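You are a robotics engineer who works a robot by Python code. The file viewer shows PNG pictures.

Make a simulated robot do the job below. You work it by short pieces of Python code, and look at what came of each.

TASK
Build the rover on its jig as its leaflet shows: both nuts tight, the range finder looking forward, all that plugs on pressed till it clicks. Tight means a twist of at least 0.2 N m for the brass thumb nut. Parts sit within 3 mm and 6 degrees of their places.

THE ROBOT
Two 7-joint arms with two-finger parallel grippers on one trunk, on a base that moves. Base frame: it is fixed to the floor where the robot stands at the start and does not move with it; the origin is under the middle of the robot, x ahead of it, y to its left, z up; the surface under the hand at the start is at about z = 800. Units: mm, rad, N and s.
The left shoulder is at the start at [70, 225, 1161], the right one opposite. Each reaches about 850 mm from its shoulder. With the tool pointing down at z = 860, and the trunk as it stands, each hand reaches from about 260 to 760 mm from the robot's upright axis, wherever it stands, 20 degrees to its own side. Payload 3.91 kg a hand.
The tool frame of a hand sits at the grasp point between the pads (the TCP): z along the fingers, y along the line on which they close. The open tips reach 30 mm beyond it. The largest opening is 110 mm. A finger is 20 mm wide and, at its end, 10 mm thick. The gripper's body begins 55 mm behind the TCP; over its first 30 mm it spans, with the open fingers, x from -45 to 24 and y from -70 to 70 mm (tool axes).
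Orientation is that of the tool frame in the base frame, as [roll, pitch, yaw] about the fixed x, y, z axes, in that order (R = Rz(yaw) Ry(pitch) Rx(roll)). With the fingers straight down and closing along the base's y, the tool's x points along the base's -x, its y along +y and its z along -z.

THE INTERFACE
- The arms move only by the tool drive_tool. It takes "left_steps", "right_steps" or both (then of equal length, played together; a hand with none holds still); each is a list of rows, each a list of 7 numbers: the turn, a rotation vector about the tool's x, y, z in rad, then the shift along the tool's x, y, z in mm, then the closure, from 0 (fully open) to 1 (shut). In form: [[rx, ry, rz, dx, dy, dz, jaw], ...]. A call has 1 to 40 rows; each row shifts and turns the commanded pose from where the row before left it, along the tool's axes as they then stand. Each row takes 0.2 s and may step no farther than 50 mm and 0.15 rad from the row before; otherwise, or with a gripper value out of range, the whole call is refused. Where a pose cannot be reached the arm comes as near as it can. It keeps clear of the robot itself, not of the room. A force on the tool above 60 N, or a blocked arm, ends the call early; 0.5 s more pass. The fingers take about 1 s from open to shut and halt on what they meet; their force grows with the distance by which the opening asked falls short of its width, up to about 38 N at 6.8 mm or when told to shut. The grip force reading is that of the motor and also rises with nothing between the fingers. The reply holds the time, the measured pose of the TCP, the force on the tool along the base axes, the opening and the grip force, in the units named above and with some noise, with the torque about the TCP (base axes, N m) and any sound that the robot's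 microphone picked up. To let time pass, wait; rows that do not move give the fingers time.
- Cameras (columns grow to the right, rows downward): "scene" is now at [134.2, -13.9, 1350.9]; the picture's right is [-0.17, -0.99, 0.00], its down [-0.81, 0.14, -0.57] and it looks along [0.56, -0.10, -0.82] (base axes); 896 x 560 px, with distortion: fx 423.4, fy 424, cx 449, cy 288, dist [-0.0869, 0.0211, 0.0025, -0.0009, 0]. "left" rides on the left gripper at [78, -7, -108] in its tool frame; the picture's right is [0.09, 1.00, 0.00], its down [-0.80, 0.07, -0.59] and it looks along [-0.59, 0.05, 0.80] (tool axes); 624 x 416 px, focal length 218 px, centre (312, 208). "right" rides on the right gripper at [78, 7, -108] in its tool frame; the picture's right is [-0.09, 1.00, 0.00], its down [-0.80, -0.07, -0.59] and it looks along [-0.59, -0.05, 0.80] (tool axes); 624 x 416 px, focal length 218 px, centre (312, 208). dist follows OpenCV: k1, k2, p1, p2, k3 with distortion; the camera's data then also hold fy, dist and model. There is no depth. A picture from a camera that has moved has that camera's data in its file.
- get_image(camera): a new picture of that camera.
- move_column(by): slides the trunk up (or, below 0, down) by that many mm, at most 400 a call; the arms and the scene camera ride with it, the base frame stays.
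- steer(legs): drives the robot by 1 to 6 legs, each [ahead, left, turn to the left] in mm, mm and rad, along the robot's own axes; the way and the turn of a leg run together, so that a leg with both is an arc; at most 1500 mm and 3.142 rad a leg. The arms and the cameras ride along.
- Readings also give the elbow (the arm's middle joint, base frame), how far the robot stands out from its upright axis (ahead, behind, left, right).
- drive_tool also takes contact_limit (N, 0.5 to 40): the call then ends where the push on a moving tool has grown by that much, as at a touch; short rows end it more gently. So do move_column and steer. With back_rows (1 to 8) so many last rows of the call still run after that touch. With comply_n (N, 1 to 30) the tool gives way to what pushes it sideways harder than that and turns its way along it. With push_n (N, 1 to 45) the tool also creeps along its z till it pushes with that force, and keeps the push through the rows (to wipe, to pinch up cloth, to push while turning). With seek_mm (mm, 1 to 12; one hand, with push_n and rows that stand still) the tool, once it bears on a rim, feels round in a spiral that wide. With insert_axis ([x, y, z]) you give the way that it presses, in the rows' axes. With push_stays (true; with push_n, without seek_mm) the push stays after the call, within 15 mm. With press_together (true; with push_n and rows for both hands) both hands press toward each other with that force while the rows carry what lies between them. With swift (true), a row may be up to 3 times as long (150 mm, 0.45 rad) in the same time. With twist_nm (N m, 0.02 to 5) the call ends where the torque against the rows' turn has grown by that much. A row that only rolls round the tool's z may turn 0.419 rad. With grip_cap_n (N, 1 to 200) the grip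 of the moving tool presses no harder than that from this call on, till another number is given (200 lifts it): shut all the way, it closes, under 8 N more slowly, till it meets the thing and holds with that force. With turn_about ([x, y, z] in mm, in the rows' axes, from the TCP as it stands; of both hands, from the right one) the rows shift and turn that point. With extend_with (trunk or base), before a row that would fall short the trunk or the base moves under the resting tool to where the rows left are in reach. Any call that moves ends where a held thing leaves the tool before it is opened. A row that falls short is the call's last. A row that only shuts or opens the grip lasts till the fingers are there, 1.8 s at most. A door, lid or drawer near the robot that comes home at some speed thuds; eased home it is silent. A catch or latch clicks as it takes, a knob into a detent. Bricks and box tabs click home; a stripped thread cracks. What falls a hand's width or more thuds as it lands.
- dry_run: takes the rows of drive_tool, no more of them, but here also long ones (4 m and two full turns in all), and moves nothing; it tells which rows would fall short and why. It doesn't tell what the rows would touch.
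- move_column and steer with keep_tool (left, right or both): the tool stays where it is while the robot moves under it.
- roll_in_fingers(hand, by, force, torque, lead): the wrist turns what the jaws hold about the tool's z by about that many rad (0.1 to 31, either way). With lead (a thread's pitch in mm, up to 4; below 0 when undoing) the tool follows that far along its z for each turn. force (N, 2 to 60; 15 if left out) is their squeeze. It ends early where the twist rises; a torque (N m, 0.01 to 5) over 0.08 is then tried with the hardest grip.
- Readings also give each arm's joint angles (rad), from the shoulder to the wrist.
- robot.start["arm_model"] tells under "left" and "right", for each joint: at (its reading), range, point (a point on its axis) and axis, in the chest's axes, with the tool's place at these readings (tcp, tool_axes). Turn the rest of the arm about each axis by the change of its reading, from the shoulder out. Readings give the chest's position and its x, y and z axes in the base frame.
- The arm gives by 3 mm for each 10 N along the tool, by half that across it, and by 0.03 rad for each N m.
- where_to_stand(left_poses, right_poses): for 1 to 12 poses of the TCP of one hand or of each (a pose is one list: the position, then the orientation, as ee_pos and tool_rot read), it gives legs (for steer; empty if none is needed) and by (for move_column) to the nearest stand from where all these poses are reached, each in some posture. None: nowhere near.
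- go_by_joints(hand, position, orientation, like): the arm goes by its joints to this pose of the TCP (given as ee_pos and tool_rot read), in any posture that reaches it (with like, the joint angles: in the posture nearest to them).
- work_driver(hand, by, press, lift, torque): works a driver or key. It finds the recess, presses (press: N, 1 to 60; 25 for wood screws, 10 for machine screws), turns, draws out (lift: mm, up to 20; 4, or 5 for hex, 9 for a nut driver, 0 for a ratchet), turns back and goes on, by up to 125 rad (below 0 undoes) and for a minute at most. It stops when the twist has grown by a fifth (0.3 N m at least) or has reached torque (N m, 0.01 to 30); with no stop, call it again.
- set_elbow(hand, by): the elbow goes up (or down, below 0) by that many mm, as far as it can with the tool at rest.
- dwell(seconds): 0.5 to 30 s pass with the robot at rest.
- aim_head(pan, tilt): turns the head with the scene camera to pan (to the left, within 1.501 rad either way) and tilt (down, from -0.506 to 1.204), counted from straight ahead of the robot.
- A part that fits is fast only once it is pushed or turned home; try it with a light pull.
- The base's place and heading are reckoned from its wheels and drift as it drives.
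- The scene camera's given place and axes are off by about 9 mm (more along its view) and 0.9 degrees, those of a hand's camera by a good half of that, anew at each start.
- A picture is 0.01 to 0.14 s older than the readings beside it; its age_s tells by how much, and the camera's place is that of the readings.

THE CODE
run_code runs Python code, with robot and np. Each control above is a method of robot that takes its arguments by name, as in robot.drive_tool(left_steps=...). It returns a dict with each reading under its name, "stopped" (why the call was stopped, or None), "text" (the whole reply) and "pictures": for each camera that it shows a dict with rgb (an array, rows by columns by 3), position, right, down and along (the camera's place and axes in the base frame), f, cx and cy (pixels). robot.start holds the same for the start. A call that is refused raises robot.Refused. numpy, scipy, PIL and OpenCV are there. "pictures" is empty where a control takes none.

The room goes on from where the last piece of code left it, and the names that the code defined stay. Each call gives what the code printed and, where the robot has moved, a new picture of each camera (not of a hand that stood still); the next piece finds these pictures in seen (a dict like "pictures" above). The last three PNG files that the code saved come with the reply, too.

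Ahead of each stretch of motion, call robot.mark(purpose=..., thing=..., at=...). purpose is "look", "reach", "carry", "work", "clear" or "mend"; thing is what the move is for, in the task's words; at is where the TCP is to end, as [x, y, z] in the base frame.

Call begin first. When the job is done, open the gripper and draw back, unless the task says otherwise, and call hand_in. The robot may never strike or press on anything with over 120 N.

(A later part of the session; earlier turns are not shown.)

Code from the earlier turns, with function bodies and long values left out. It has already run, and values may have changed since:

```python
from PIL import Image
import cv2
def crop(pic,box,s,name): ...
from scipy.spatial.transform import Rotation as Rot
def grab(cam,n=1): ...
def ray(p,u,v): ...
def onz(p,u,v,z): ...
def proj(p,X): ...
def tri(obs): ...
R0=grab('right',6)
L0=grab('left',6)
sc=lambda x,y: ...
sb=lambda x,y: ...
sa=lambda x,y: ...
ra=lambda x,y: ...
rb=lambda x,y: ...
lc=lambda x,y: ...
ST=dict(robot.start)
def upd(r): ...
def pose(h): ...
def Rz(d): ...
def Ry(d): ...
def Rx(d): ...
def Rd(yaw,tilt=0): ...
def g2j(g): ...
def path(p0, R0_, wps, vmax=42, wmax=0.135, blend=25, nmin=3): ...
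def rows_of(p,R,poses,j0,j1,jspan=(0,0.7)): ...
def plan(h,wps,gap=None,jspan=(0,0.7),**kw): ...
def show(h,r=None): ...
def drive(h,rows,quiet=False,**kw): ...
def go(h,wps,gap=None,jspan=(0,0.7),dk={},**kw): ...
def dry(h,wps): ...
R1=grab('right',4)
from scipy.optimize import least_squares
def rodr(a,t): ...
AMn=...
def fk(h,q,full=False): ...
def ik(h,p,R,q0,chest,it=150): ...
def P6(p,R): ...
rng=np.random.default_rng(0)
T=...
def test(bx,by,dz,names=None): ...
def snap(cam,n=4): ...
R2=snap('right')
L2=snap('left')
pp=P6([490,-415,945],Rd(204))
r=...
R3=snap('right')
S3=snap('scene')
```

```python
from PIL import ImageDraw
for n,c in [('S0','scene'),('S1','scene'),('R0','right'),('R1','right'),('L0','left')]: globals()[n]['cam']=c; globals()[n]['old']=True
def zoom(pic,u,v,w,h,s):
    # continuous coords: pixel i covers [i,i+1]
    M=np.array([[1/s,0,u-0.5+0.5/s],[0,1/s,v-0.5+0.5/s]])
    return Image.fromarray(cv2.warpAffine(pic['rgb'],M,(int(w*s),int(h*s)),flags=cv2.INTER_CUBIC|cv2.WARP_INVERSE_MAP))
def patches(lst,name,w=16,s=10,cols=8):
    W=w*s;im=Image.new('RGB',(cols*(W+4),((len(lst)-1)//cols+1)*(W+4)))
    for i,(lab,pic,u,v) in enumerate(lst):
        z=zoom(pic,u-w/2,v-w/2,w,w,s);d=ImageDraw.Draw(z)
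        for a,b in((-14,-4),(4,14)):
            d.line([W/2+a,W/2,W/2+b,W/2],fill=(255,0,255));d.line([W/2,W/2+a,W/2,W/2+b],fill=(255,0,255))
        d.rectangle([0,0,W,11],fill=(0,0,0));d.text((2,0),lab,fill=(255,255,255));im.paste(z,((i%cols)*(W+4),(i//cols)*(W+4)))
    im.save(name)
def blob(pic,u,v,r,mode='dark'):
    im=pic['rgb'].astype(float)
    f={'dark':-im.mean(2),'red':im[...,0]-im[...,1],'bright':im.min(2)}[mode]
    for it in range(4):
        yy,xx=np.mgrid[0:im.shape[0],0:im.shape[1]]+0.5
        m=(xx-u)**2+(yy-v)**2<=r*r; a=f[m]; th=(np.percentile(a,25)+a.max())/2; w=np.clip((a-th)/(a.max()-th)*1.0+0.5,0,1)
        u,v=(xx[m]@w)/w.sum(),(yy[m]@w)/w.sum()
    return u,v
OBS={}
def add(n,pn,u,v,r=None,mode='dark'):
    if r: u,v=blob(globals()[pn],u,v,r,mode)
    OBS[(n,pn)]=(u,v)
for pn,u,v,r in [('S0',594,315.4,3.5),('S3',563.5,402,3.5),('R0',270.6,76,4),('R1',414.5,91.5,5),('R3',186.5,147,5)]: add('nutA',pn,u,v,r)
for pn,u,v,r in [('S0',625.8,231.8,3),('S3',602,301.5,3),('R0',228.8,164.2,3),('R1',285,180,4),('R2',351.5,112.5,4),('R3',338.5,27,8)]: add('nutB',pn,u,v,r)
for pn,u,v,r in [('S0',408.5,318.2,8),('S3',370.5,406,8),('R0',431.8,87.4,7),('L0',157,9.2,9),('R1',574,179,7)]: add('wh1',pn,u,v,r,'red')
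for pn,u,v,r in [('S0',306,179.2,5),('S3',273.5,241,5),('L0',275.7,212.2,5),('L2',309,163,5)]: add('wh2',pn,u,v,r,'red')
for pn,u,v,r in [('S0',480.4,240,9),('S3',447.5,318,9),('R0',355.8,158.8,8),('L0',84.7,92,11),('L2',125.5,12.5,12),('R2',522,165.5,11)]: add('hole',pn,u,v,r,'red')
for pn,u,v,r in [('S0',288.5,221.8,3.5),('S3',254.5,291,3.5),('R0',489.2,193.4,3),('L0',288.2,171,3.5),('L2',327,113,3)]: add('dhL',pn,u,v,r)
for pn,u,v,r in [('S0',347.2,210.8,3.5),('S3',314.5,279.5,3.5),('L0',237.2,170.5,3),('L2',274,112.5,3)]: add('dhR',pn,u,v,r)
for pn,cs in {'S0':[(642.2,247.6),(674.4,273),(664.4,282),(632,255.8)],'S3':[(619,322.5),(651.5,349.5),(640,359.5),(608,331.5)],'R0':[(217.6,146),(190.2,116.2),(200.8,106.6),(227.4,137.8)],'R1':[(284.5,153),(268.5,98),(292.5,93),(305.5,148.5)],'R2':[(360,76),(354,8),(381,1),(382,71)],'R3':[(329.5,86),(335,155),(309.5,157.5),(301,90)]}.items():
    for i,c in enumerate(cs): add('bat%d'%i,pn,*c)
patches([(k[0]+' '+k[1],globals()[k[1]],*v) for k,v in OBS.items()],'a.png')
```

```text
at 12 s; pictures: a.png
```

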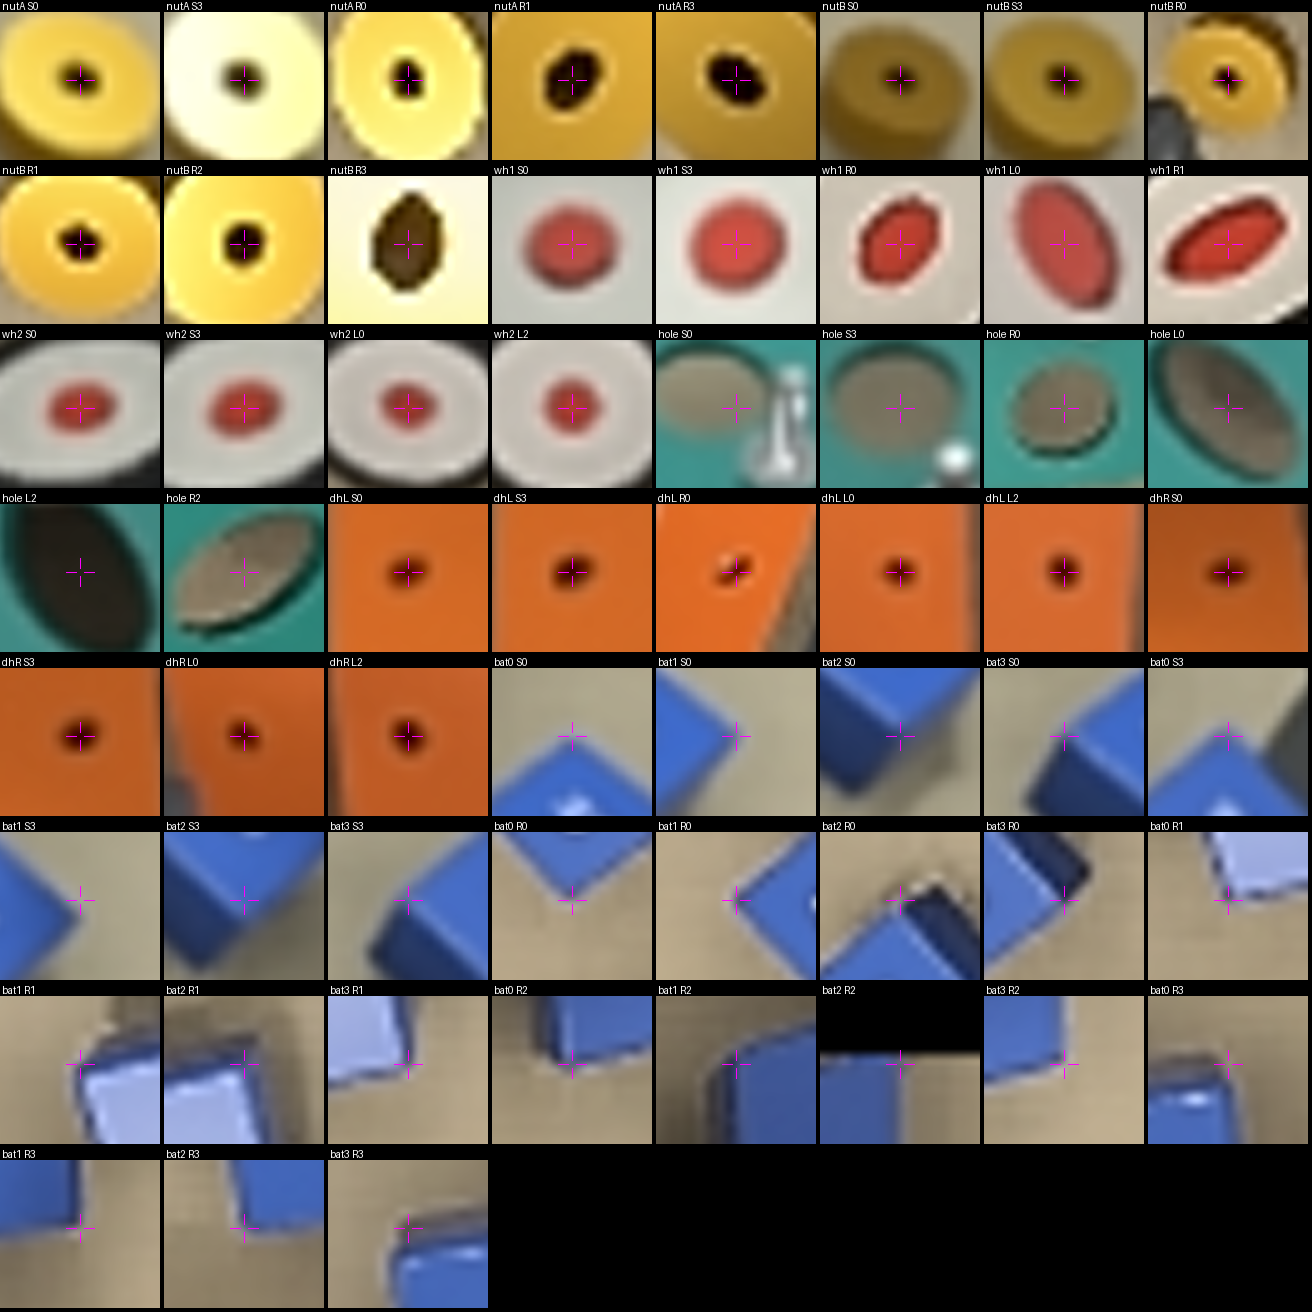

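```python
def nudge(n,pn,du,dv): u,v=OBS[(n,pn)];OBS[(n,pn)]=(u+du,v+dv)
for k in [('bat2','R2'),('bat1','R2')]: del OBS[k]
nudge('hole','S0',-2.9,-2.3);nudge('hole','S3',-0.4,-1.0);nudge('hole','R0',0,0.3);nudge('hole','L0',-0.3,0);nudge('hole','R2',0.3,0.2)
nudge('bat1','S3',0,1.7);nudge('bat2','S3',0.3,2.2);nudge('bat0','R3',0,1.7);nudge('bat3','R3',-1.8,2.3);nudge('bat1','R3',0.2,-0.8);nudge('bat2','R3',0,0.8);nudge('bat2','S0',0,-0.4);nudge('bat2','R0',-0.4,0.4)
CAL={c:np.zeros(6) for c in('scene','left','right')};OLD=np.zeros(3);PT={};PE={}
def cpic(p,cal=None,old=None,pe=None):
    c=CAL[p['cam']] if cal is None else cal
    A=np.array([p['right'],p['down'],p['along']]).T
    if '_A' not in p: p['_A']=Rot.from_matrix(A).as_matrix()
    A=p['_A']
    if pe is not None: c=c+pe
    o=np.array(p['position'])+A@c[:3];A=A@Rot.from_rotvec(c[3:]).as_matrix()
    if p.get('old'):
        ol=OLD if old is None else old;Z=Rz(ol[2]);o=Z@o+[ol[0],ol[1],0];A=Z@A
    q=dict(p);q.update(position=o,right=A[:,0],down=A[:,1],along=A[:,2]);return q
def BA(extra=None,verbose=True):
    global OLD
    names=sorted({k[0] for k in OBS if sum(j[0]==k[0] for j in OBS)>1});pns=sorted({k[1] for k in OBS})
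    X0=[PT[n] if n in PT else tri([(cpic(globals()[k[1]]),*v) for k,v in OBS.items() if k[0]==n])[0] for n in names]
    cams=['scene','left','right']
    x0=np.r_[np.concatenate([CAL[c] for c in cams]),OLD,np.zeros(6*len(pns)),np.ravel(X0)]
    by={pn:([names.index(k[0]) for k in OBS if k[1]==pn and k[0] in names],np.array([v for k,v in OBS.items() if k[1]==pn and k[0] in names])) for pn in pns}
    sg=np.r_[[7]*3,[.012]*3,[4]*3,[.008]*3,[4]*3,[.008]*3,3,3,.4,([.3]*3+[.001]*3)*len(pns)];n0=len(sg)
    def f(x,det=False):
        X=x[n0:].reshape(-1,3);res=[x[:n0]/sg];D={}
        for j,pn in enumerate(pns):
            p=globals()[pn];i=cams.index(p['cam']);q=cpic(p,x[6*i:6*i+6],x[18:21],x[21+6*j:27+6*j])
            e=proj(q,X[by[pn][0]])-by[pn][1];res.append(e.ravel()/0.35);D[pn]=e
        if extra: res.append(extra(dict(zip(names,X)),{c:x[6*i:6*i+6] for i,c in enumerate(cams)}))
        return D if det else np.concatenate(res)
    s=least_squares(f,x0,loss='soft_l1',f_scale=2,x_scale=np.r_[sg,np.ones(3*len(names))]);x=s.x
    sd=np.sqrt(np.diag(np.linalg.inv(s.jac.T@s.jac)))
    for i,c in enumerate(cams): CAL[c]=x[6*i:6*i+6];print(c,CAL[c][:3],np.degrees(CAL[c][3:]),'sd',sd[6*i:6*i+3].round(1),np.degrees(sd[6*i+3:6*i+6]).round(2))
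    OLD=x[18:21];print('old',OLD)
    for j,pn in enumerate(pns): PE[pn]=x[21+6*j:27+6*j]
    for i,n in enumerate(names):
        PT[n]=x[n0+3*i:n0+3*i+3]
        if verbose: print(n,PT[n].round(1),sd[n0+3*i:n0+3*i+3].round(1))
    D=f(x,True);print('rms',np.sqrt(np.mean(np.concatenate(list(D.values()))**2)))
    for pn,e in D.items():
        for i,ee in zip(by[pn][0],e):
            if np.abs(ee).max()>0.8: print(' big',names[i],pn,ee)
BA()
for i in range(4):
    p=robot.get_image(camera='right')['pictures']['right'];print(p['position'],p['right'],p['along'])
```

```text
scene [ 5.637 -3.974 -5.737] [ 0.367 -0.149 -0.165] sd [2.4 3.2 2.7] [0.25 0.2  0.23]
left [-1.249 -4.464  0.307] [0.384 0.115 0.044] sd [2.6 3.2 2.8] [0.32 0.28 0.24]
right [3.055 5.091 2.639] [-0.467  0.291 -0.562] sd [0.8 2.3 2.5] [0.27 0.17 0.21]
old [-1.059 -0.357 -0.033]
bat0 [ 534.2 -421.   821.6] [0.4 0.4 3.6]
bat1 [ 475.  -452.4  820.9] [0.5 0.6 3.5]
bat2 [ 461.3 -426.7  822.1] [0.6 0.5 3.5]
bat3 [ 521.  -395.9  821.2] [0.5 0.4 3.5]
dhL [695.6 173.1 821.1] [2.5 2.3 4. ]
dhR [703.9  69.  820.9] [2.2 1.9 3.9]
hole [ 574.3 -146.1  845.2] [1.3 1.  3.4]
nutA [ 423.8 -292.2  815.2] [0.9 0.8 3.4]
nutB [ 577.8 -412.1  815.9] [0.5 0.4 3.6]
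wh1 [462.6 -15.  820.5] [1.8 1.4 3.4]
wh2 [805.3 146.5 821.1] [3.  2.4 4.4]
rms 0.19505399078486074
[ 564.5 -389.7 1053.3] [ 0.327 -0.945  0.002] [-0.562 -0.196 -0.804]
[ 564.5 -389.7 1053.3] [ 0.327 -0.945  0.002] [-0.562 -0.196 -0.804]
[ 564.5 -389.7 1053.3] [ 0.327 -0.945  0.002] [-0.562 -0.196 -0.804]
[ 564.5 -389.7 1053.3] [ 0.327 -0.945  0.002] [-0.562 -0.196 -0.804]
at 12 s; pictures: none, as the robot has not moved
```

```python
def gridzoom(pic,u,v,w,h,s,step=10):
    z=zoom(pic,u,v,w,h,s);d=ImageDraw.Draw(z)
    for x in range(int(np.ceil(u/step))*step,int(u+w),step):
        d.text(((x-u)*s+2,0),str(x),fill=(255,0,255))
        for y in range(int(np.ceil(v/step))*step,int(v+h),step):
            X,Y=(x-u)*s,(y-v)*s;d.line([X-2,Y,X+2,Y],fill=(255,0,255));d.line([X,Y-2,X,Y+2],fill=(255,0,255))
    for y in range(int(np.ceil(v/step))*step,int(v+h),step): d.text((0,(y-v)*s+2),str(y),fill=(255,0,255))
    return z
def tile(ims,name,cols=None):
    cols=cols or len(ims);w=max(i.width for i in ims)+4;h=max(i.height for i in ims)+4
    o=Image.new('RGB',(w*cols,h*((len(ims)-1)//cols+1)))
    for k,i in enumerate(ims): o.paste(i,(k%cols*w,k//cols*h))
    o.save(name)
def gam(p,g=0.6):
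    q=dict(p);q['rgb']=((p['rgb']/255.)**g*255).astype(np.uint8);return q
tile([gridzoom(gam(R0),190,150,60,60,8),gridzoom(gam(R0),375,140,60,60,8),gridzoom(gam(L0),195,165,60,60,8),gridzoom(gam(R3),215,150,60,60,8),gridzoom(gam(R3),345,140,60,60,8),gridzoom(gam(L2),375,175,60,60,8)],'a.png',3)
tile([gridzoom(gam(S3),40,30,210,130,6)],'b.png')
for pn,g in (('R0',110),('R3',71.7),('L0',110)):
    p=globals()[pn];o,R=p['pose']
    print(pn,proj(cpic(p),[o+R@[x,y*g/2,30] for y in(-1,1) for x in(10,-10)]).round(1).tolist())
o,R=pose('left');print(proj(cpic(S3),[o+R@[x,y*55,30] for y in(-1,1) for x in(10,-10)]).round(1).tolist())
```

```text
R0 [[228.1, 167.0], [236.2, 191.0], [386.5, 156.0], [383.0, 181.5]]
R3 [[252.3, 162.2], [258.8, 186.9], [356.9, 154.6], [355.7, 180.5]]
L0 [[236.2, 173.1], [239.3, 197.3], [392.0, 185.2], [384.1, 207.7]]
[[222.1, 131.3], [225.1, 120.9], [120.8, 144.7], [126.3, 133.9]]
at 12 s; pictures: a.png, b.png
```

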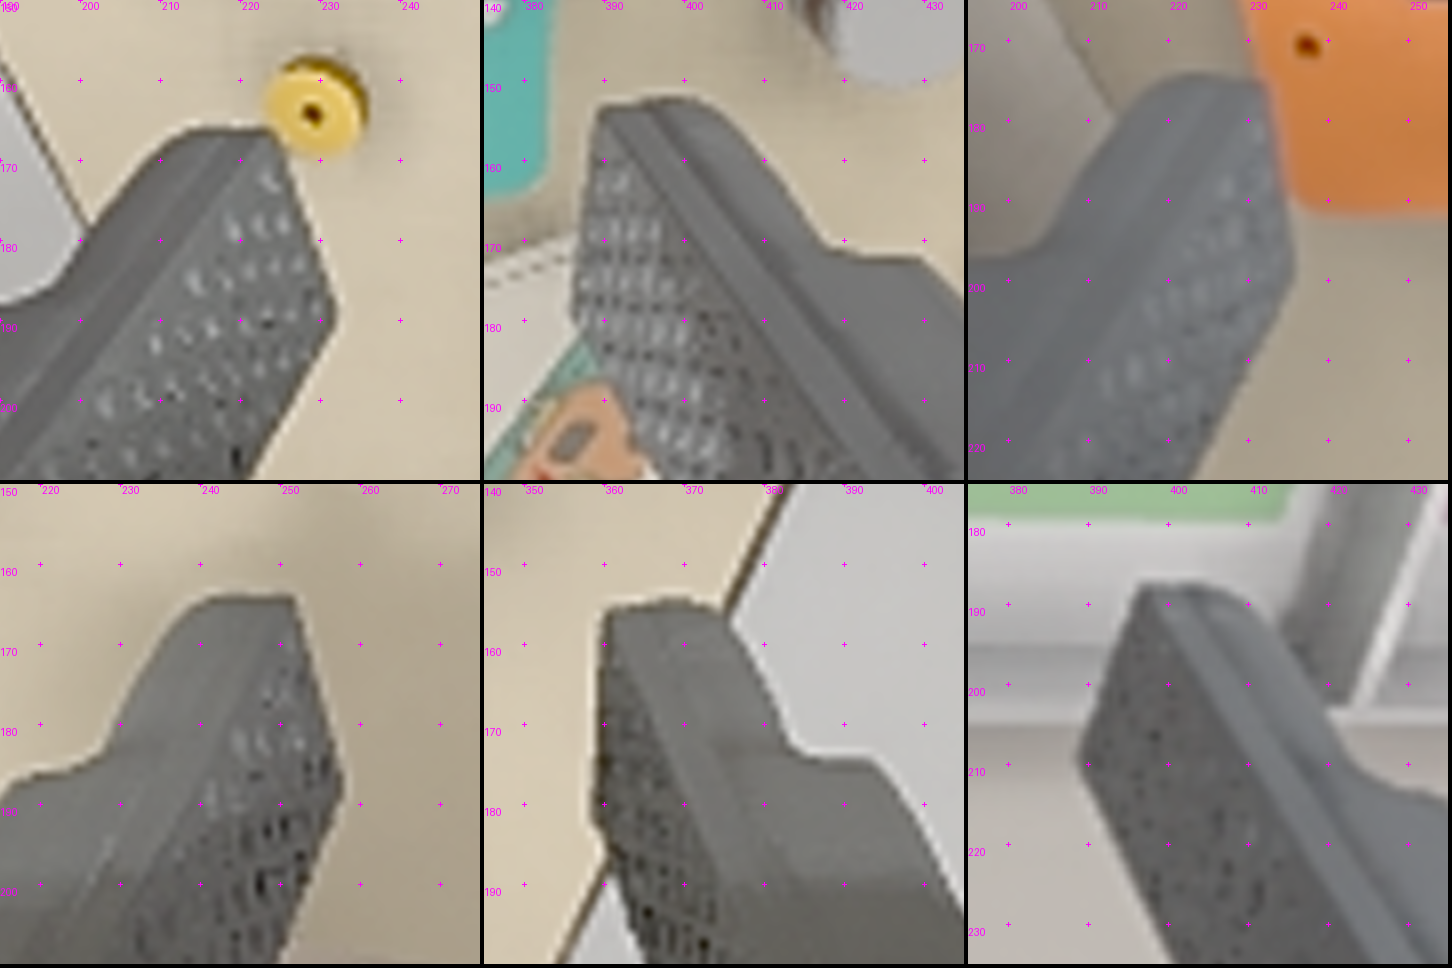

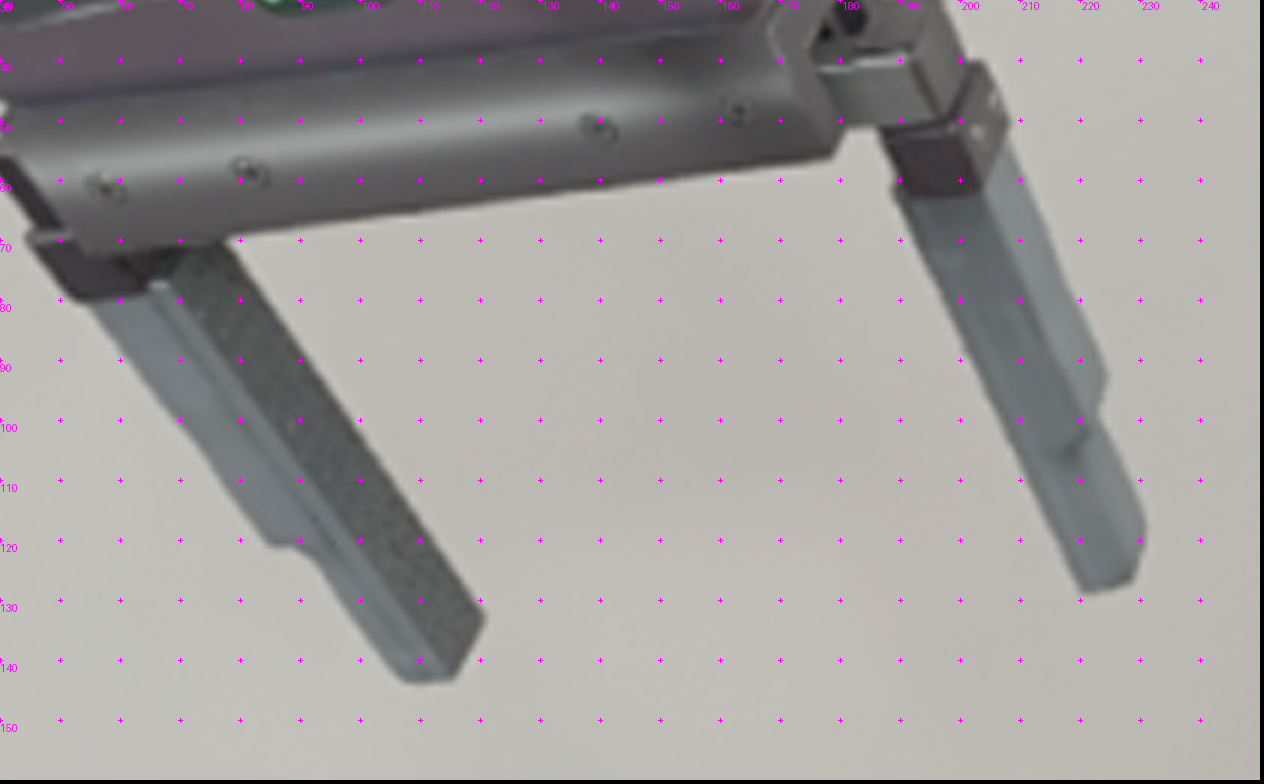

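```python
MP={'left':[],'right':[]}
def camA(p): return Rot.from_matrix(np.array([p['right'],p['down'],p['along']]).T).as_matrix()
def mount_add(p):
    o,R=p['pose'];MP[p['cam']].append(np.r_[R.T@(p['position']-o),Rot.from_matrix(R.T@camA(p)).as_rotvec()])
for p in (R0,R1,R2,R3,L0,L2): mount_add(p)
np.set_printoptions(precision=4)
for h in MP: print(np.array(MP[h]))
print({k:v for k,v in seen['right'].items() if k!='rgb'})
print({k:v for k,v in robot.start['pictures']['right'].items() if k!='rgb'})
print(robot.get_image(camera='right')['text'])
np.set_printoptions(precision=3)
```

```text
[[  79.2975   -7.0617 -108.725    -0.5137   -0.4711    1.4281]
 [  78.9052   -6.4457 -107.8595   -0.5141   -0.471     1.4277]]
[[  79.6045    7.6292 -108.801    -0.4831   -0.5289    1.5948]
 [  77.8571    5.7622 -108.512    -0.4816   -0.5277    1.6013]
 [  77.3297    5.4504 -108.0517   -0.4822   -0.5249    1.5973]
 [  77.6989    8.1394 -108.457    -0.4808   -0.5269    1.5979]]
{'position': array([ 564.5, -389.7, 1053.3]), 'right': array([ 0.3266, -0.9452,  0.002 ]), 'down': array([-0.7601, -0.2614,  0.5949]), 'along': array([-0.5618, -0.1958, -0.8038]), 'f': 218.2, 'cx': 312.0, 'cy': 208.0, 'age_s': 0.033}
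{'position': array([ 379.5, -220.1, 1247. ]), 'right': array([0.0861, 0.9963, 0.0013]), 'down': array([ 0.8002, -0.0699,  0.5957]), 'along': array([ 0.5936, -0.0503, -0.8032]), 'f': 218.2, 'cx': 312.0, 'cy': 208.0, 'age_s': 0.026}
taken
at 12 s; pictures: none, as the robot has not moved
```

```python
def mount(h):
    s=1 if h=='right' else -1;t=np.radians(36.45)
    A=np.array([[0,1,0],[-np.cos(t),0,-np.sin(t)],[-np.sin(t),0,np.cos(t)]]).T
    return Rz(5*s)@[78.7,0,-108.4],Rz(5*s)@A
for h in MP: print(mount(h)[0],Rot.from_matrix(mount(h)[1]).as_rotvec().round(4).tolist())
def tpose(p):
    m,M=mount(p['cam']);R=camA(p)@M.T;return p['position']-R@m,R
def toolpic(h,cal=None,rgb=None):
    m,M=mount(h);return cpic(dict(cam=h,position=m,right=M[:,0],down=M[:,1],along=M[:,2],f=218.2,cx=312.,cy=208.,rgb=rgb,_A=M),cal)
FT=[('right',110,[(224.2,166.2),(232.2,190.0),(389.2,153.2),(385.8,179.5)]),('right',71.7,[(251.7,163.8),(258.2,188.3),(359.8,155.5),(358.3,181.5)]),('left',110,[(232.3,175.3),(236,199.5),(396.3,187.3),(388.5,209.7)])]
L3=snap('left',1)
def fext(X,C):
    r=[]
    for h,g,uv in FT: r.append((proj(toolpic(h,C[h]),[[x,y*g/2,30] for y in(-1,1) for x in(10,-10)])-uv).ravel()/0.7)
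    o,R=tpose(L3)
    r.append((proj(cpic(S3,C['scene']),[o+R@a for a in([10,-55,30],[10,55,30],[-10,55,30])])-[(220.3,129),(115.3,143.3),(121,132.7)]).ravel()/0.7)
    return np.concatenate(r)
BA(fext);print((fext(PT,CAL)*0.7).round(1))
B=np.array([PT['bat%d'%i] for i in range(4)]);d=(B[0]-B[1]+B[3]-B[2])/2;w=(B[3]-B[0]+B[2]-B[1])/2
print(B.mean(0),np.linalg.norm(d),np.linalg.norm(w),np.degrees(np.arctan2(d[1],d[0])))
tile([gridzoom(R1,410,80,190,160,7)],'a.png');tile([gridzoom(R2,420,0,204,190,7)],'b.png');tile([gridzoom(R3,0,0,210,170,7)],'c.png')
```

```text
[  78.401   -6.859 -108.4  ] [-0.5136, -0.4706, 1.4293]
[  78.401    6.859 -108.4  ] [-0.4816, -0.5256, 1.5962]
scene [ 3.116 -5.407 -0.809] [ 0.115  0.107 -0.099] sd [2.  2.1 0.6] [0.21 0.15 0.09]
left [-1.487 -7.908  6.403] [ 0.355 -0.128  0.022] sd [0.6 0.6 0.6] [0.2  0.18 0.1 ]
right [3.436 5.276 6.992] [-0.006  0.201 -0.468] sd [0.4 0.4 0.5] [0.14 0.12 0.1 ]
old [-0.695 -0.513 -0.056]
bat0 [ 533.9 -421.2  818.6] [0.4 0.4 1.3]
bat1 [ 474.8 -452.3  817.9] [0.5 0.5 1.3]
bat2 [ 461.3 -426.6  819.1] [0.5 0.4 1.2]
bat3 [ 520.8 -396.   818.2] [0.4 0.4 1.2]
dhL [696.2 170.8 817. ] [1.4 1.  1.7]
dhR [704.3  67.1 816.6] [1.3 0.8 1.7]
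hole [ 574.9 -146.8  841.2] [0.8 0.6 1.2]
nutA [ 424.3 -292.4  812. ] [0.5 0.6 0.9]
nutB [ 577.4 -412.4  812.5] [0.4 0.4 1.4]
wh1 [463.9 -15.6 816.6] [0.9 0.8 1.1]
wh2 [805.6 144.  816.2] [2.1 1.1 2.5]
rms 0.19728431380344494
[ 0.1 -0.8  0.8  0.5 -0.2  0.2 -0.5  0.7  0.4 -0.4  0.6  0.4 -0.4  0.  -0.3  0.6  0.3 -0.8  0.2  0.2  0.1 -0.3 -0.6  0.8 -1.4  0.3  0.5 -0.2  0.4
 -0.6]
[ 497.695 -424.033  818.476] 66.82298519178859 28.67380437549044 27.51818045240239
at 12 s; pictures: a.png, b.png, c.png
```

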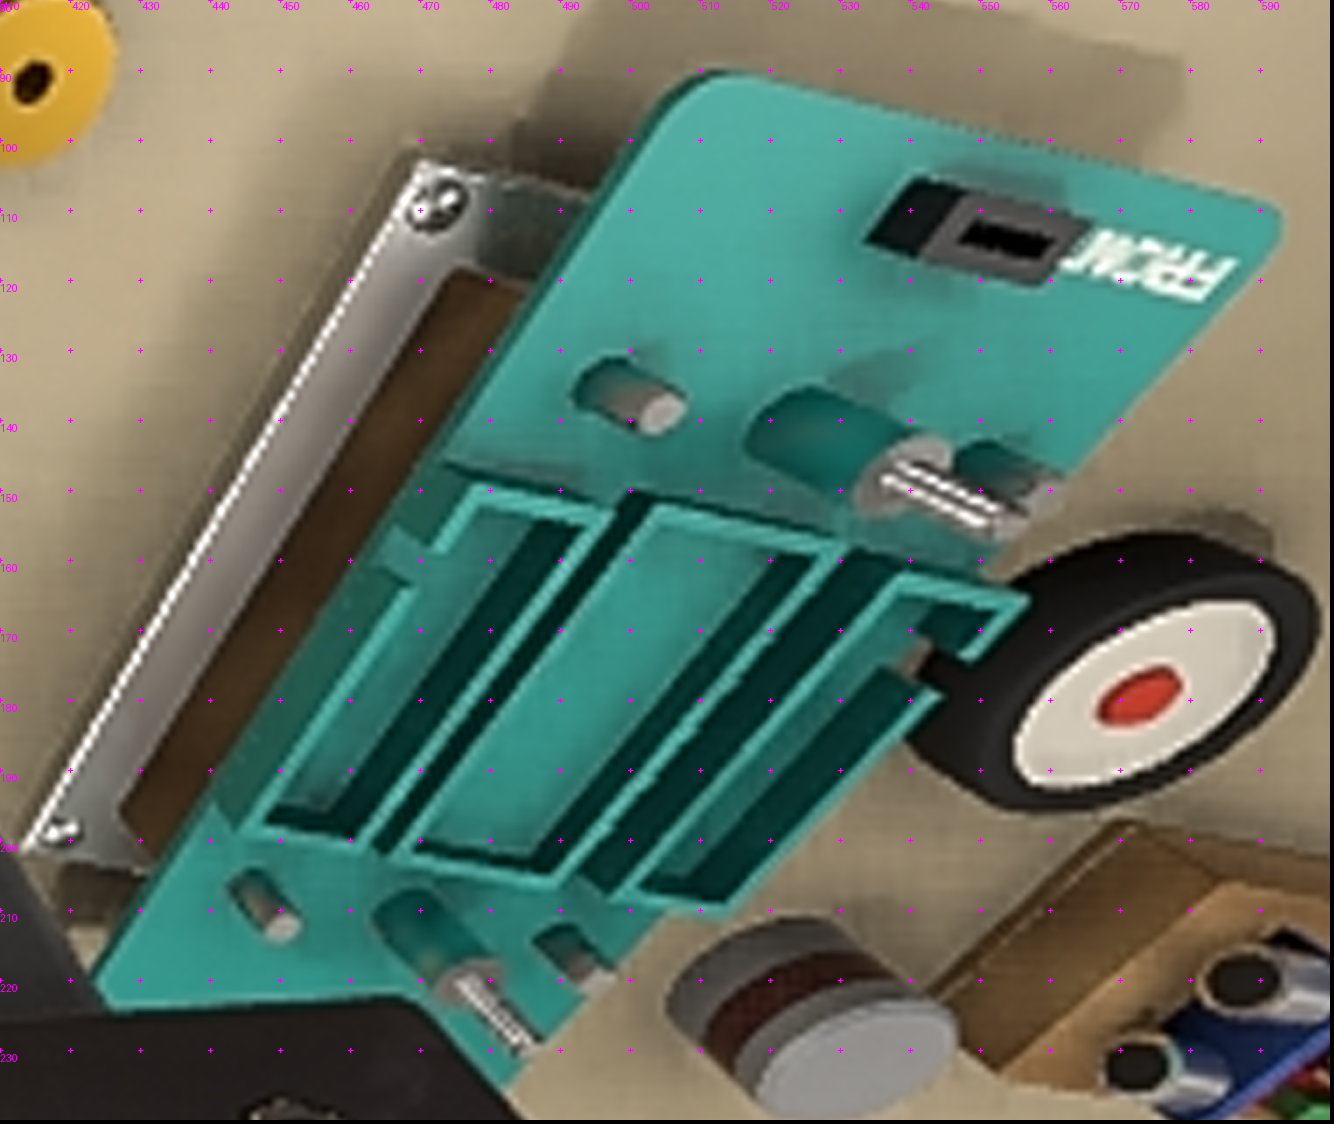

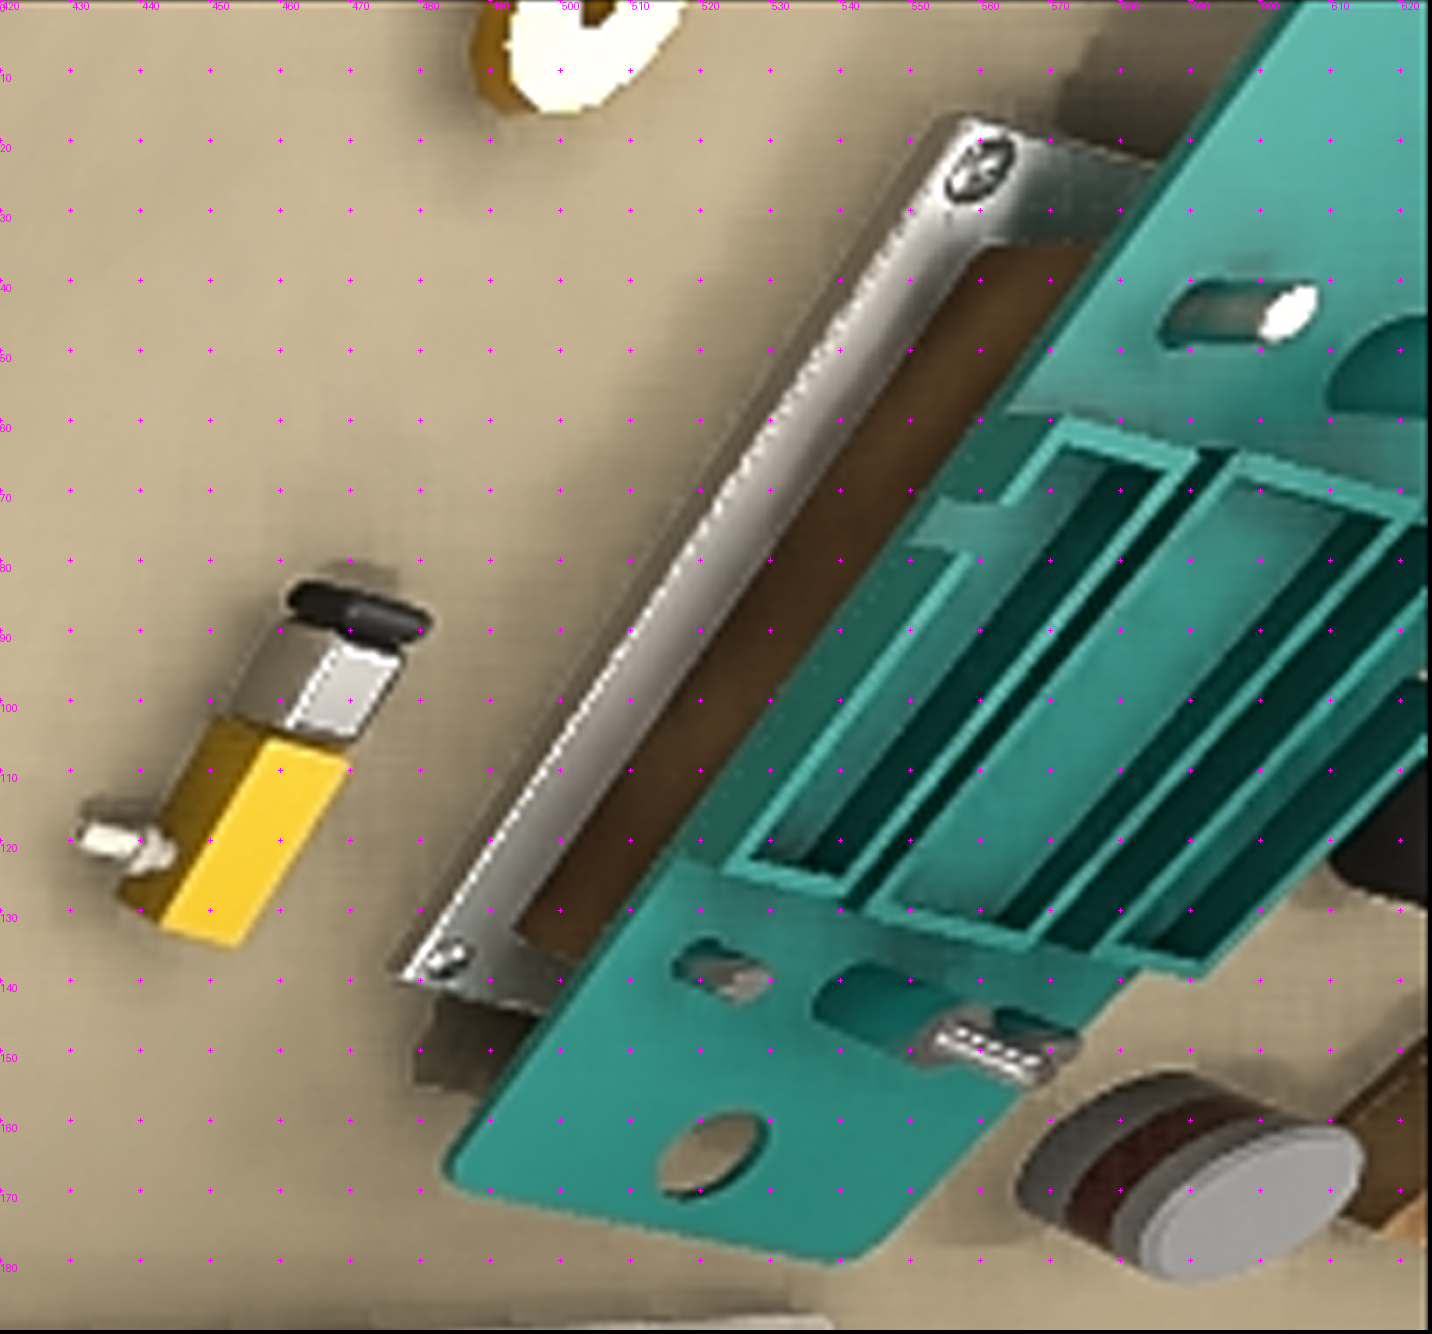

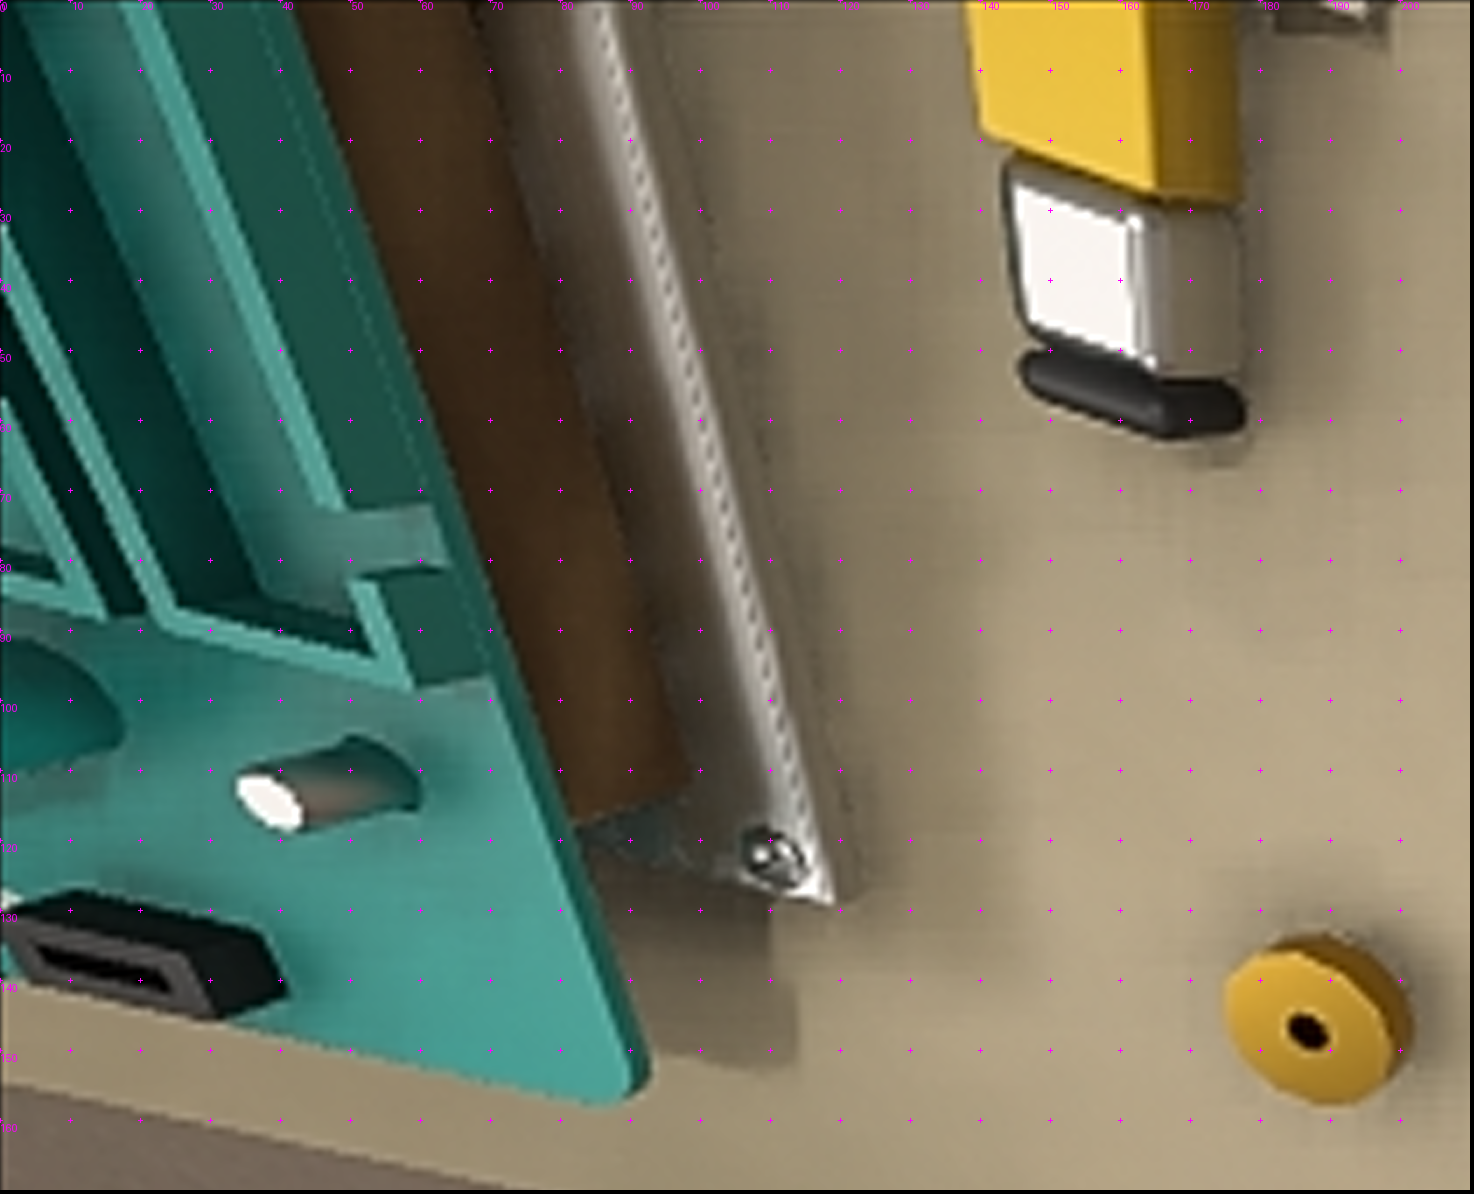

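```python
def addz(pn,o,s,d):
    for n,(x,y) in d.items(): add(n,pn,o[0]+x/s,o[1]+y/s)
addz('R1',(410,80),7,dict(sock=(1007,237),pinFR=(662,412),pinRR=(282,925),studF=(1012,527),studR=(528,1042),rFO=(474,482),rFI=(613,511),rRI=(368,853),rRO=(238,833),bFR=(652,502),bFL=(848,541),bRL=(555,890),bRR=(383,860),lFI=(900,570),lFO=(1032,597),lRO=(725,917),lRI=(610,899),rFOb=(440,463),lid=(853,1060)))
addz('R2',(420,0),7,dict(pinFR=(1289,312),pinRR=(748,985),studR=(1043,1068),rFO=(1060,416),rFI=(1201,452),rRI=(845,898),rRO=(719,873),bFR=(1235,452),bRL=(1032,951),bRR=(858,916),lRO=(1202,978),lRI=(1090,957),rFOb=(1003,410),mc=(266,735),md=(353,759),ma=(237,950),mb=(159,931),mcb=(222,713),msh=(83,835),lid=(1250,1203)))
addz('R3',(0,0),7,dict(pinFR=(269,801),sock=(100,968),rFO=(416,690),rFI=(158,630),rFOb=(492,679),bFR=(108,620),mc=(1157,198),md=(980,133),mcb=(1243,205)))
addz('R0',(180,20),5,dict(studF=(881,305),studR=(892,650),sock=(861,168),pinFL=(984,273),pinFR=(755,314),pinRL=(978,603),pinRR=(785,633),ma=(600,677),mb=(555,682),mc=(540,590),md=(585,585),msh=(505,651)))
addz('S0',(430,200),5,dict(studF=(408,481),studR=(294,196),sock=(432,638),pinFL=(277,560),pinFR=(514,510),pinRL=(178,276),pinRR=(394,235),ma=(574,220),mb=(625,214),mc=(666,300),md=(610,308),msh=(688,250)))
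addz('L0',(0,0),4,dict(pinRL=(343,261),lid=(716,338),cas=(1134,257)));addz('S0',(260,150),4,dict(lid=(537,467),cas=(103,605)));addz('R0',(400,0),5,dict(lid=(145,705),cas=(660,555)))
BA(fext)
tile([gridzoom(S3,400,290,190,165,7)],'a.png')
```

```text
scene [ 5.247 -4.263 -0.82 ] [ 0.196 -0.052 -0.095] sd [1.5 1.7 0.6] [0.17 0.12 0.09]
left [-1.481 -7.721  6.264] [ 0.421 -0.135 -0.019] sd [0.6 0.6 0.6] [0.18 0.16 0.1 ]
right [3.44  5.16  6.765] [-0.052  0.206 -0.464] sd [0.3 0.4 0.5] [0.11 0.08 0.08]
old [-0.824 -0.71  -0.049]
bFR [ 450.9 -175.7  849.3] [0.6 1.  1. ]
bRL [ 521.8 -133.   849.9] [0.7 1.8 1.6]
bRR [ 525.5 -168.7  848.1] [0.7 1.5 1.5]
bat0 [ 533.9 -421.2  818.2] [0.4 0.4 1.1]
bat1 [ 474.8 -452.4  817.6] [0.4 0.5 1.1]
bat2 [ 461.2 -426.7  818.8] [0.4 0.4 1.1]
bat3 [ 520.7 -396.   817.9] [0.4 0.4 1. ]
cas [511.7 161.  834.2] [1.  0.8 1.1]
dhL [695.6 170.7 817.6] [1.2 0.9 1.4]
dhR [703.7  67.  817.1] [1.2 0.8 1.5]
hole [ 574.6 -147.   841.5] [0.7 0.6 0.9]
lRI [ 519.8 -123.5  851.9] [0.7 1.8 1.5]
lRO [517.2 -98.6 851.9] [0.7 1.9 1.5]
lid [553.5  -4.7 828.3] [0.8 0.7 0.9]
ma [ 566.8 -257.4  819.8] [0.6 0.6 1. ]
mb [ 567.5 -275.8  819.3] [0.6 0.6 1.1]
mc [ 529.2 -277.5  818.7] [0.5 0.5 0.9]
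mcb [ 529.1 -276.9  797.7] [0.5 1.7 3.5]
md [ 528.6 -258.7  819.1] [0.5 0.6 0.9]
msh [ 556.2 -296.4  809.6] [0.5 0.5 1.1]
nutA [ 424.1 -292.4  811.9] [0.5 0.5 0.9]
nutB [ 577.5 -412.4  812.1] [0.4 0.4 1.2]
pinFL [ 431.3 -122.6  856.3] [0.8 0.7 1.3]
pinFR [ 437.  -192.3  855.5] [0.5 0.6 0.7]
pinRL [ 535.2 -114.7  856. ] [0.7 0.7 1. ]
pinRR [ 541.2 -184.3  854.7] [0.6 0.6 0.9]
rFI [ 453.2 -184.2  852.5] [0.6 0.9 1. ]
rFO [ 455.2 -209.2  851.5] [0.5 0.8 1. ]
rFOb [ 455.2 -210.2  842.8] [0.6 0.9 1.1]
rRI [ 523.7 -175.1  849.9] [0.7 1.5 1.5]
rRO [ 526.2 -202.4  850.5] [0.6 1.3 1.5]
sock [ 402.4 -159.8  851.8] [0.6 0.7 0.7]
studF [ 434.2 -157.5  883.3] [0.6 0.7 0.8]
studR [ 537.9 -150.   882.4] [0.6 0.7 0.8]
wh1 [463.4 -16.  817. ] [0.8 0.7 0.9]
wh2 [804.5 143.9 817.4] [1.8 1.  2.1]
rms 0.19909991610329106
at 12 s; pictures: a.png
```

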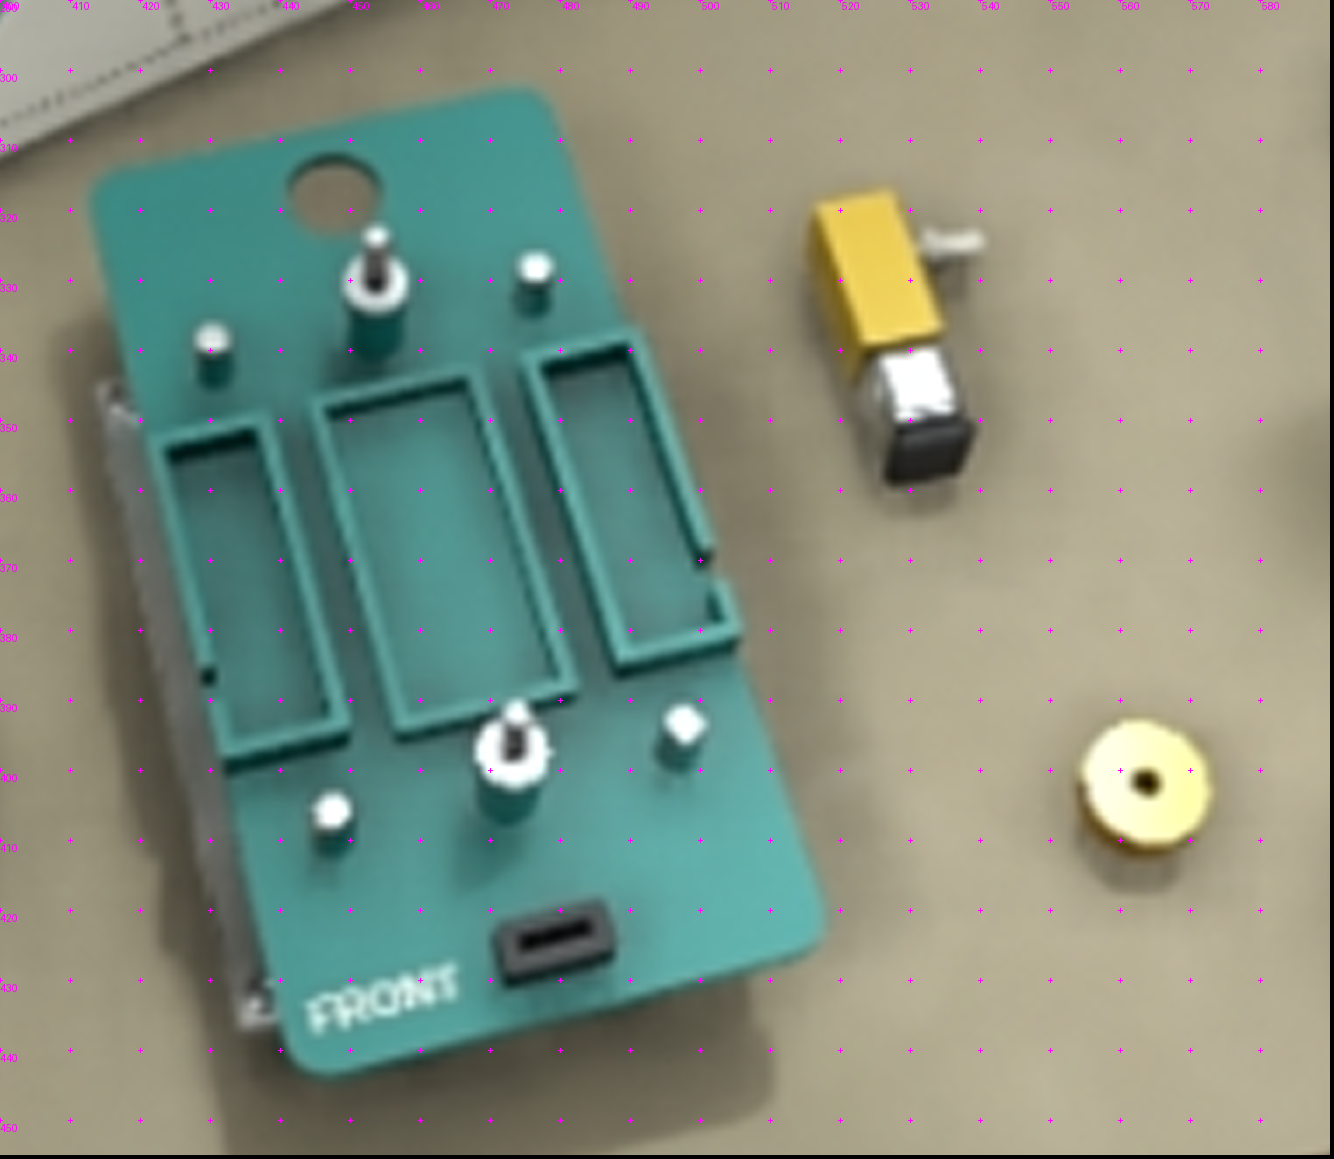

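```python
addz('S3',(400,290),7,dict(studF=(516,713),studR=(376,237),sock=(555,934),pinFL=(332,810),pinFR=(684,723),pinRL=(212,339),pinRR=(535,267),ma=(814,204),mb=(893,190),mc=(946,330),md=(864,346),msh=(984,241),
rFO=(742,637),rFI=(616,667),rRI=(520,354),rRO=(638,329),bFR=(580,693),bFL=(395,737),bRL=(307,401),bRR=(479,364),lFI=(351,730),lFO=(221,760),lRO=(146,437),lRI=(268,410)))
BA(fext,False)
def chframe():
    global CO,CY,CR
    P=np.array([PT[n] for n in('pinFL','pinFR','pinRL','pinRR','studF','studR')]);CO=P.mean(0);CO[2]=0
    d=PT['pinRL']+PT['pinRR']+PT['studR']+1.5*PT['hole']-PT['pinFL']-PT['pinFR']-PT['studF']-1.5*PT['sock'];CY=np.degrees(np.arctan2(d[1],d[0]));CR=Rz(CY);print('CO',CO,'CY',CY)
chframe()
C=lambda x,y,z:CO+CR@np.array([x,y,z],float)
Ci=lambda p:CR.T@(np.array(p)-CO)
for n in PT:
    if np.abs(Ci(PT[n])[:2]).max()<100: print(n,Ci(PT[n]).round(1))
# table height from the battery's bottom corner
q=cpic(S3);u,v=OBS[('bat2','S3')]
for z in (795,797,799,801): print(z,proj(q,[*PT['bat2'][:2],z])-[u,v],proj(cpic(R3),[*PT['mc'][:2],z])-OBS[('mcb','R3')])
print(tpose(R3)[0],pose('right')[0])
```

```text
scene [ 5.448 -3.854 -0.841] [ 0.233 -0.064 -0.087] sd [1.5 1.6 0.6] [0.16 0.12 0.08]
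left [-1.419 -7.701  6.269] [ 0.429 -0.157 -0.025] sd [0.6 0.6 0.6] [0.18 0.15 0.09]
right [3.429 5.121 6.673] [-0.066  0.211 -0.46 ] sd [0.3 0.4 0.5] [0.11 0.08 0.08]
old [-0.649 -0.702 -0.058]
rms 0.2119615805275597
CO [ 486.306 -153.606    0.   ] CY 4.28625377329819
hole [ 88.5  -0.1 841.7]
bFR [-37.1 -18.6 848.6]
bRL [ 37.   18.6 849.4]
bRR [ 37.6 -18.5 848.5]
lRI [ 35.5  27.2 852.1]
lRO [ 35.1  52.9 851.8]
pinFL [-52.3  35.  856.5]
pinFR [-52.  -35.  855.7]
pinRL [ 51.8  35.1 856.3]
pinRR [ 52.5 -34.9 855. ]
rFI [-35.4 -26.9 851.5]
rFO [-35.2 -52.7 851.1]
rFOb [-35.2 -53.9 842.6]
rRI [ 35.2 -26.6 852.1]
rRO [ 35.8 -52.6 851.4]
sock [-84.  -0. 852.]
studF [-52.1   0.  883.5]
studR [ 52.   -0.2 882.6]
bFL [-37.5  18.8 848. ]
lFI [-35.5  27.2 851.8]
lFO [-35.6  53.  852.1]
795 [[-5.655  6.668]] [[ 1.536 -0.303]]
797 [[-5.199  6.132]] [[ 0.45  -0.443]]
799 [[-4.741  5.594]] [[-0.653 -0.585]]
801 [[-4.281  5.053]] [[-1.775 -0.73 ]]
[ 490.085 -415.641  944.978] [ 490.3 -414.4  944.9]
at 12 s; pictures: none, as the robot has not moved
```

```python
def rpose(h): return np.array(ST[h+'_ee_pos'],float),Rot.from_euler('xyz',ST[h+'_tool_rot']).as_matrix()
def pose(h):
    p=robot.get_image(camera=h)['pictures'][h];p['cam']=h;return tpose(p)
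def yawof(R): return np.degrees(np.arctan2(-R[0,1],R[1,1]))
def show(h,r=None):
    p,R=pose(h);pr,Rr=rpose(h)
    print(h,'t',ST['t'],'p',p.round(1),'read-p',(pr-p).round(1),'yaw %.1f'%yawof(R),'z',R[:,2],'F',ST[h+'_wrist_force'],'T',ST[h+'_ft_torque'],'gap',ST[h+'_finger_gap'],'gf',ST[h+'_grasp_force'],'q',np.round(ST[h+'_joint angles'],2))
    if r is not None:
        if r.get('stopped'): print('  STOPPED:',r['stopped'])
        for l in r['text'].split('\n'):
            if not any(l.startswith(k+':') for k in robot.start.keys()) and 'joints allow' not in l: print('  |',l[:500])
bat=np.array([497.7,-424.1,837.5])
r=go('right',[(bat+[0,0,45],Rd(207.5)),(bat,Rd(207.5))],gap=48,vmax=28)
R4=snap('right');S4=snap('scene')
tile([gridzoom(R4,220,60,180,170,6)],'a.png')
print(proj(cpic(R4),[PT['bat%d'%i] for i in range(4)]))
```

```text
right t 13.8 p [ 497.6 -424.6  838.1] read-p [-0.3  1.  -1. ] yaw -152.6 z [ 0.001 -0.002 -1.   ] F [1.4, -0.5, 0.2] T [0.0, 0.06, 0.01] gap 48.5 gf 0.1 q [ 1.78  1.26 -2.18  1.94 -1.16 -0.09 -1.4 ]
[[324.72  125.694]
 [329.291 217.345]
 [290.544 220.999]
 [274.768 129.818]]
at 14 s; pictures: scene, right, a.png
```

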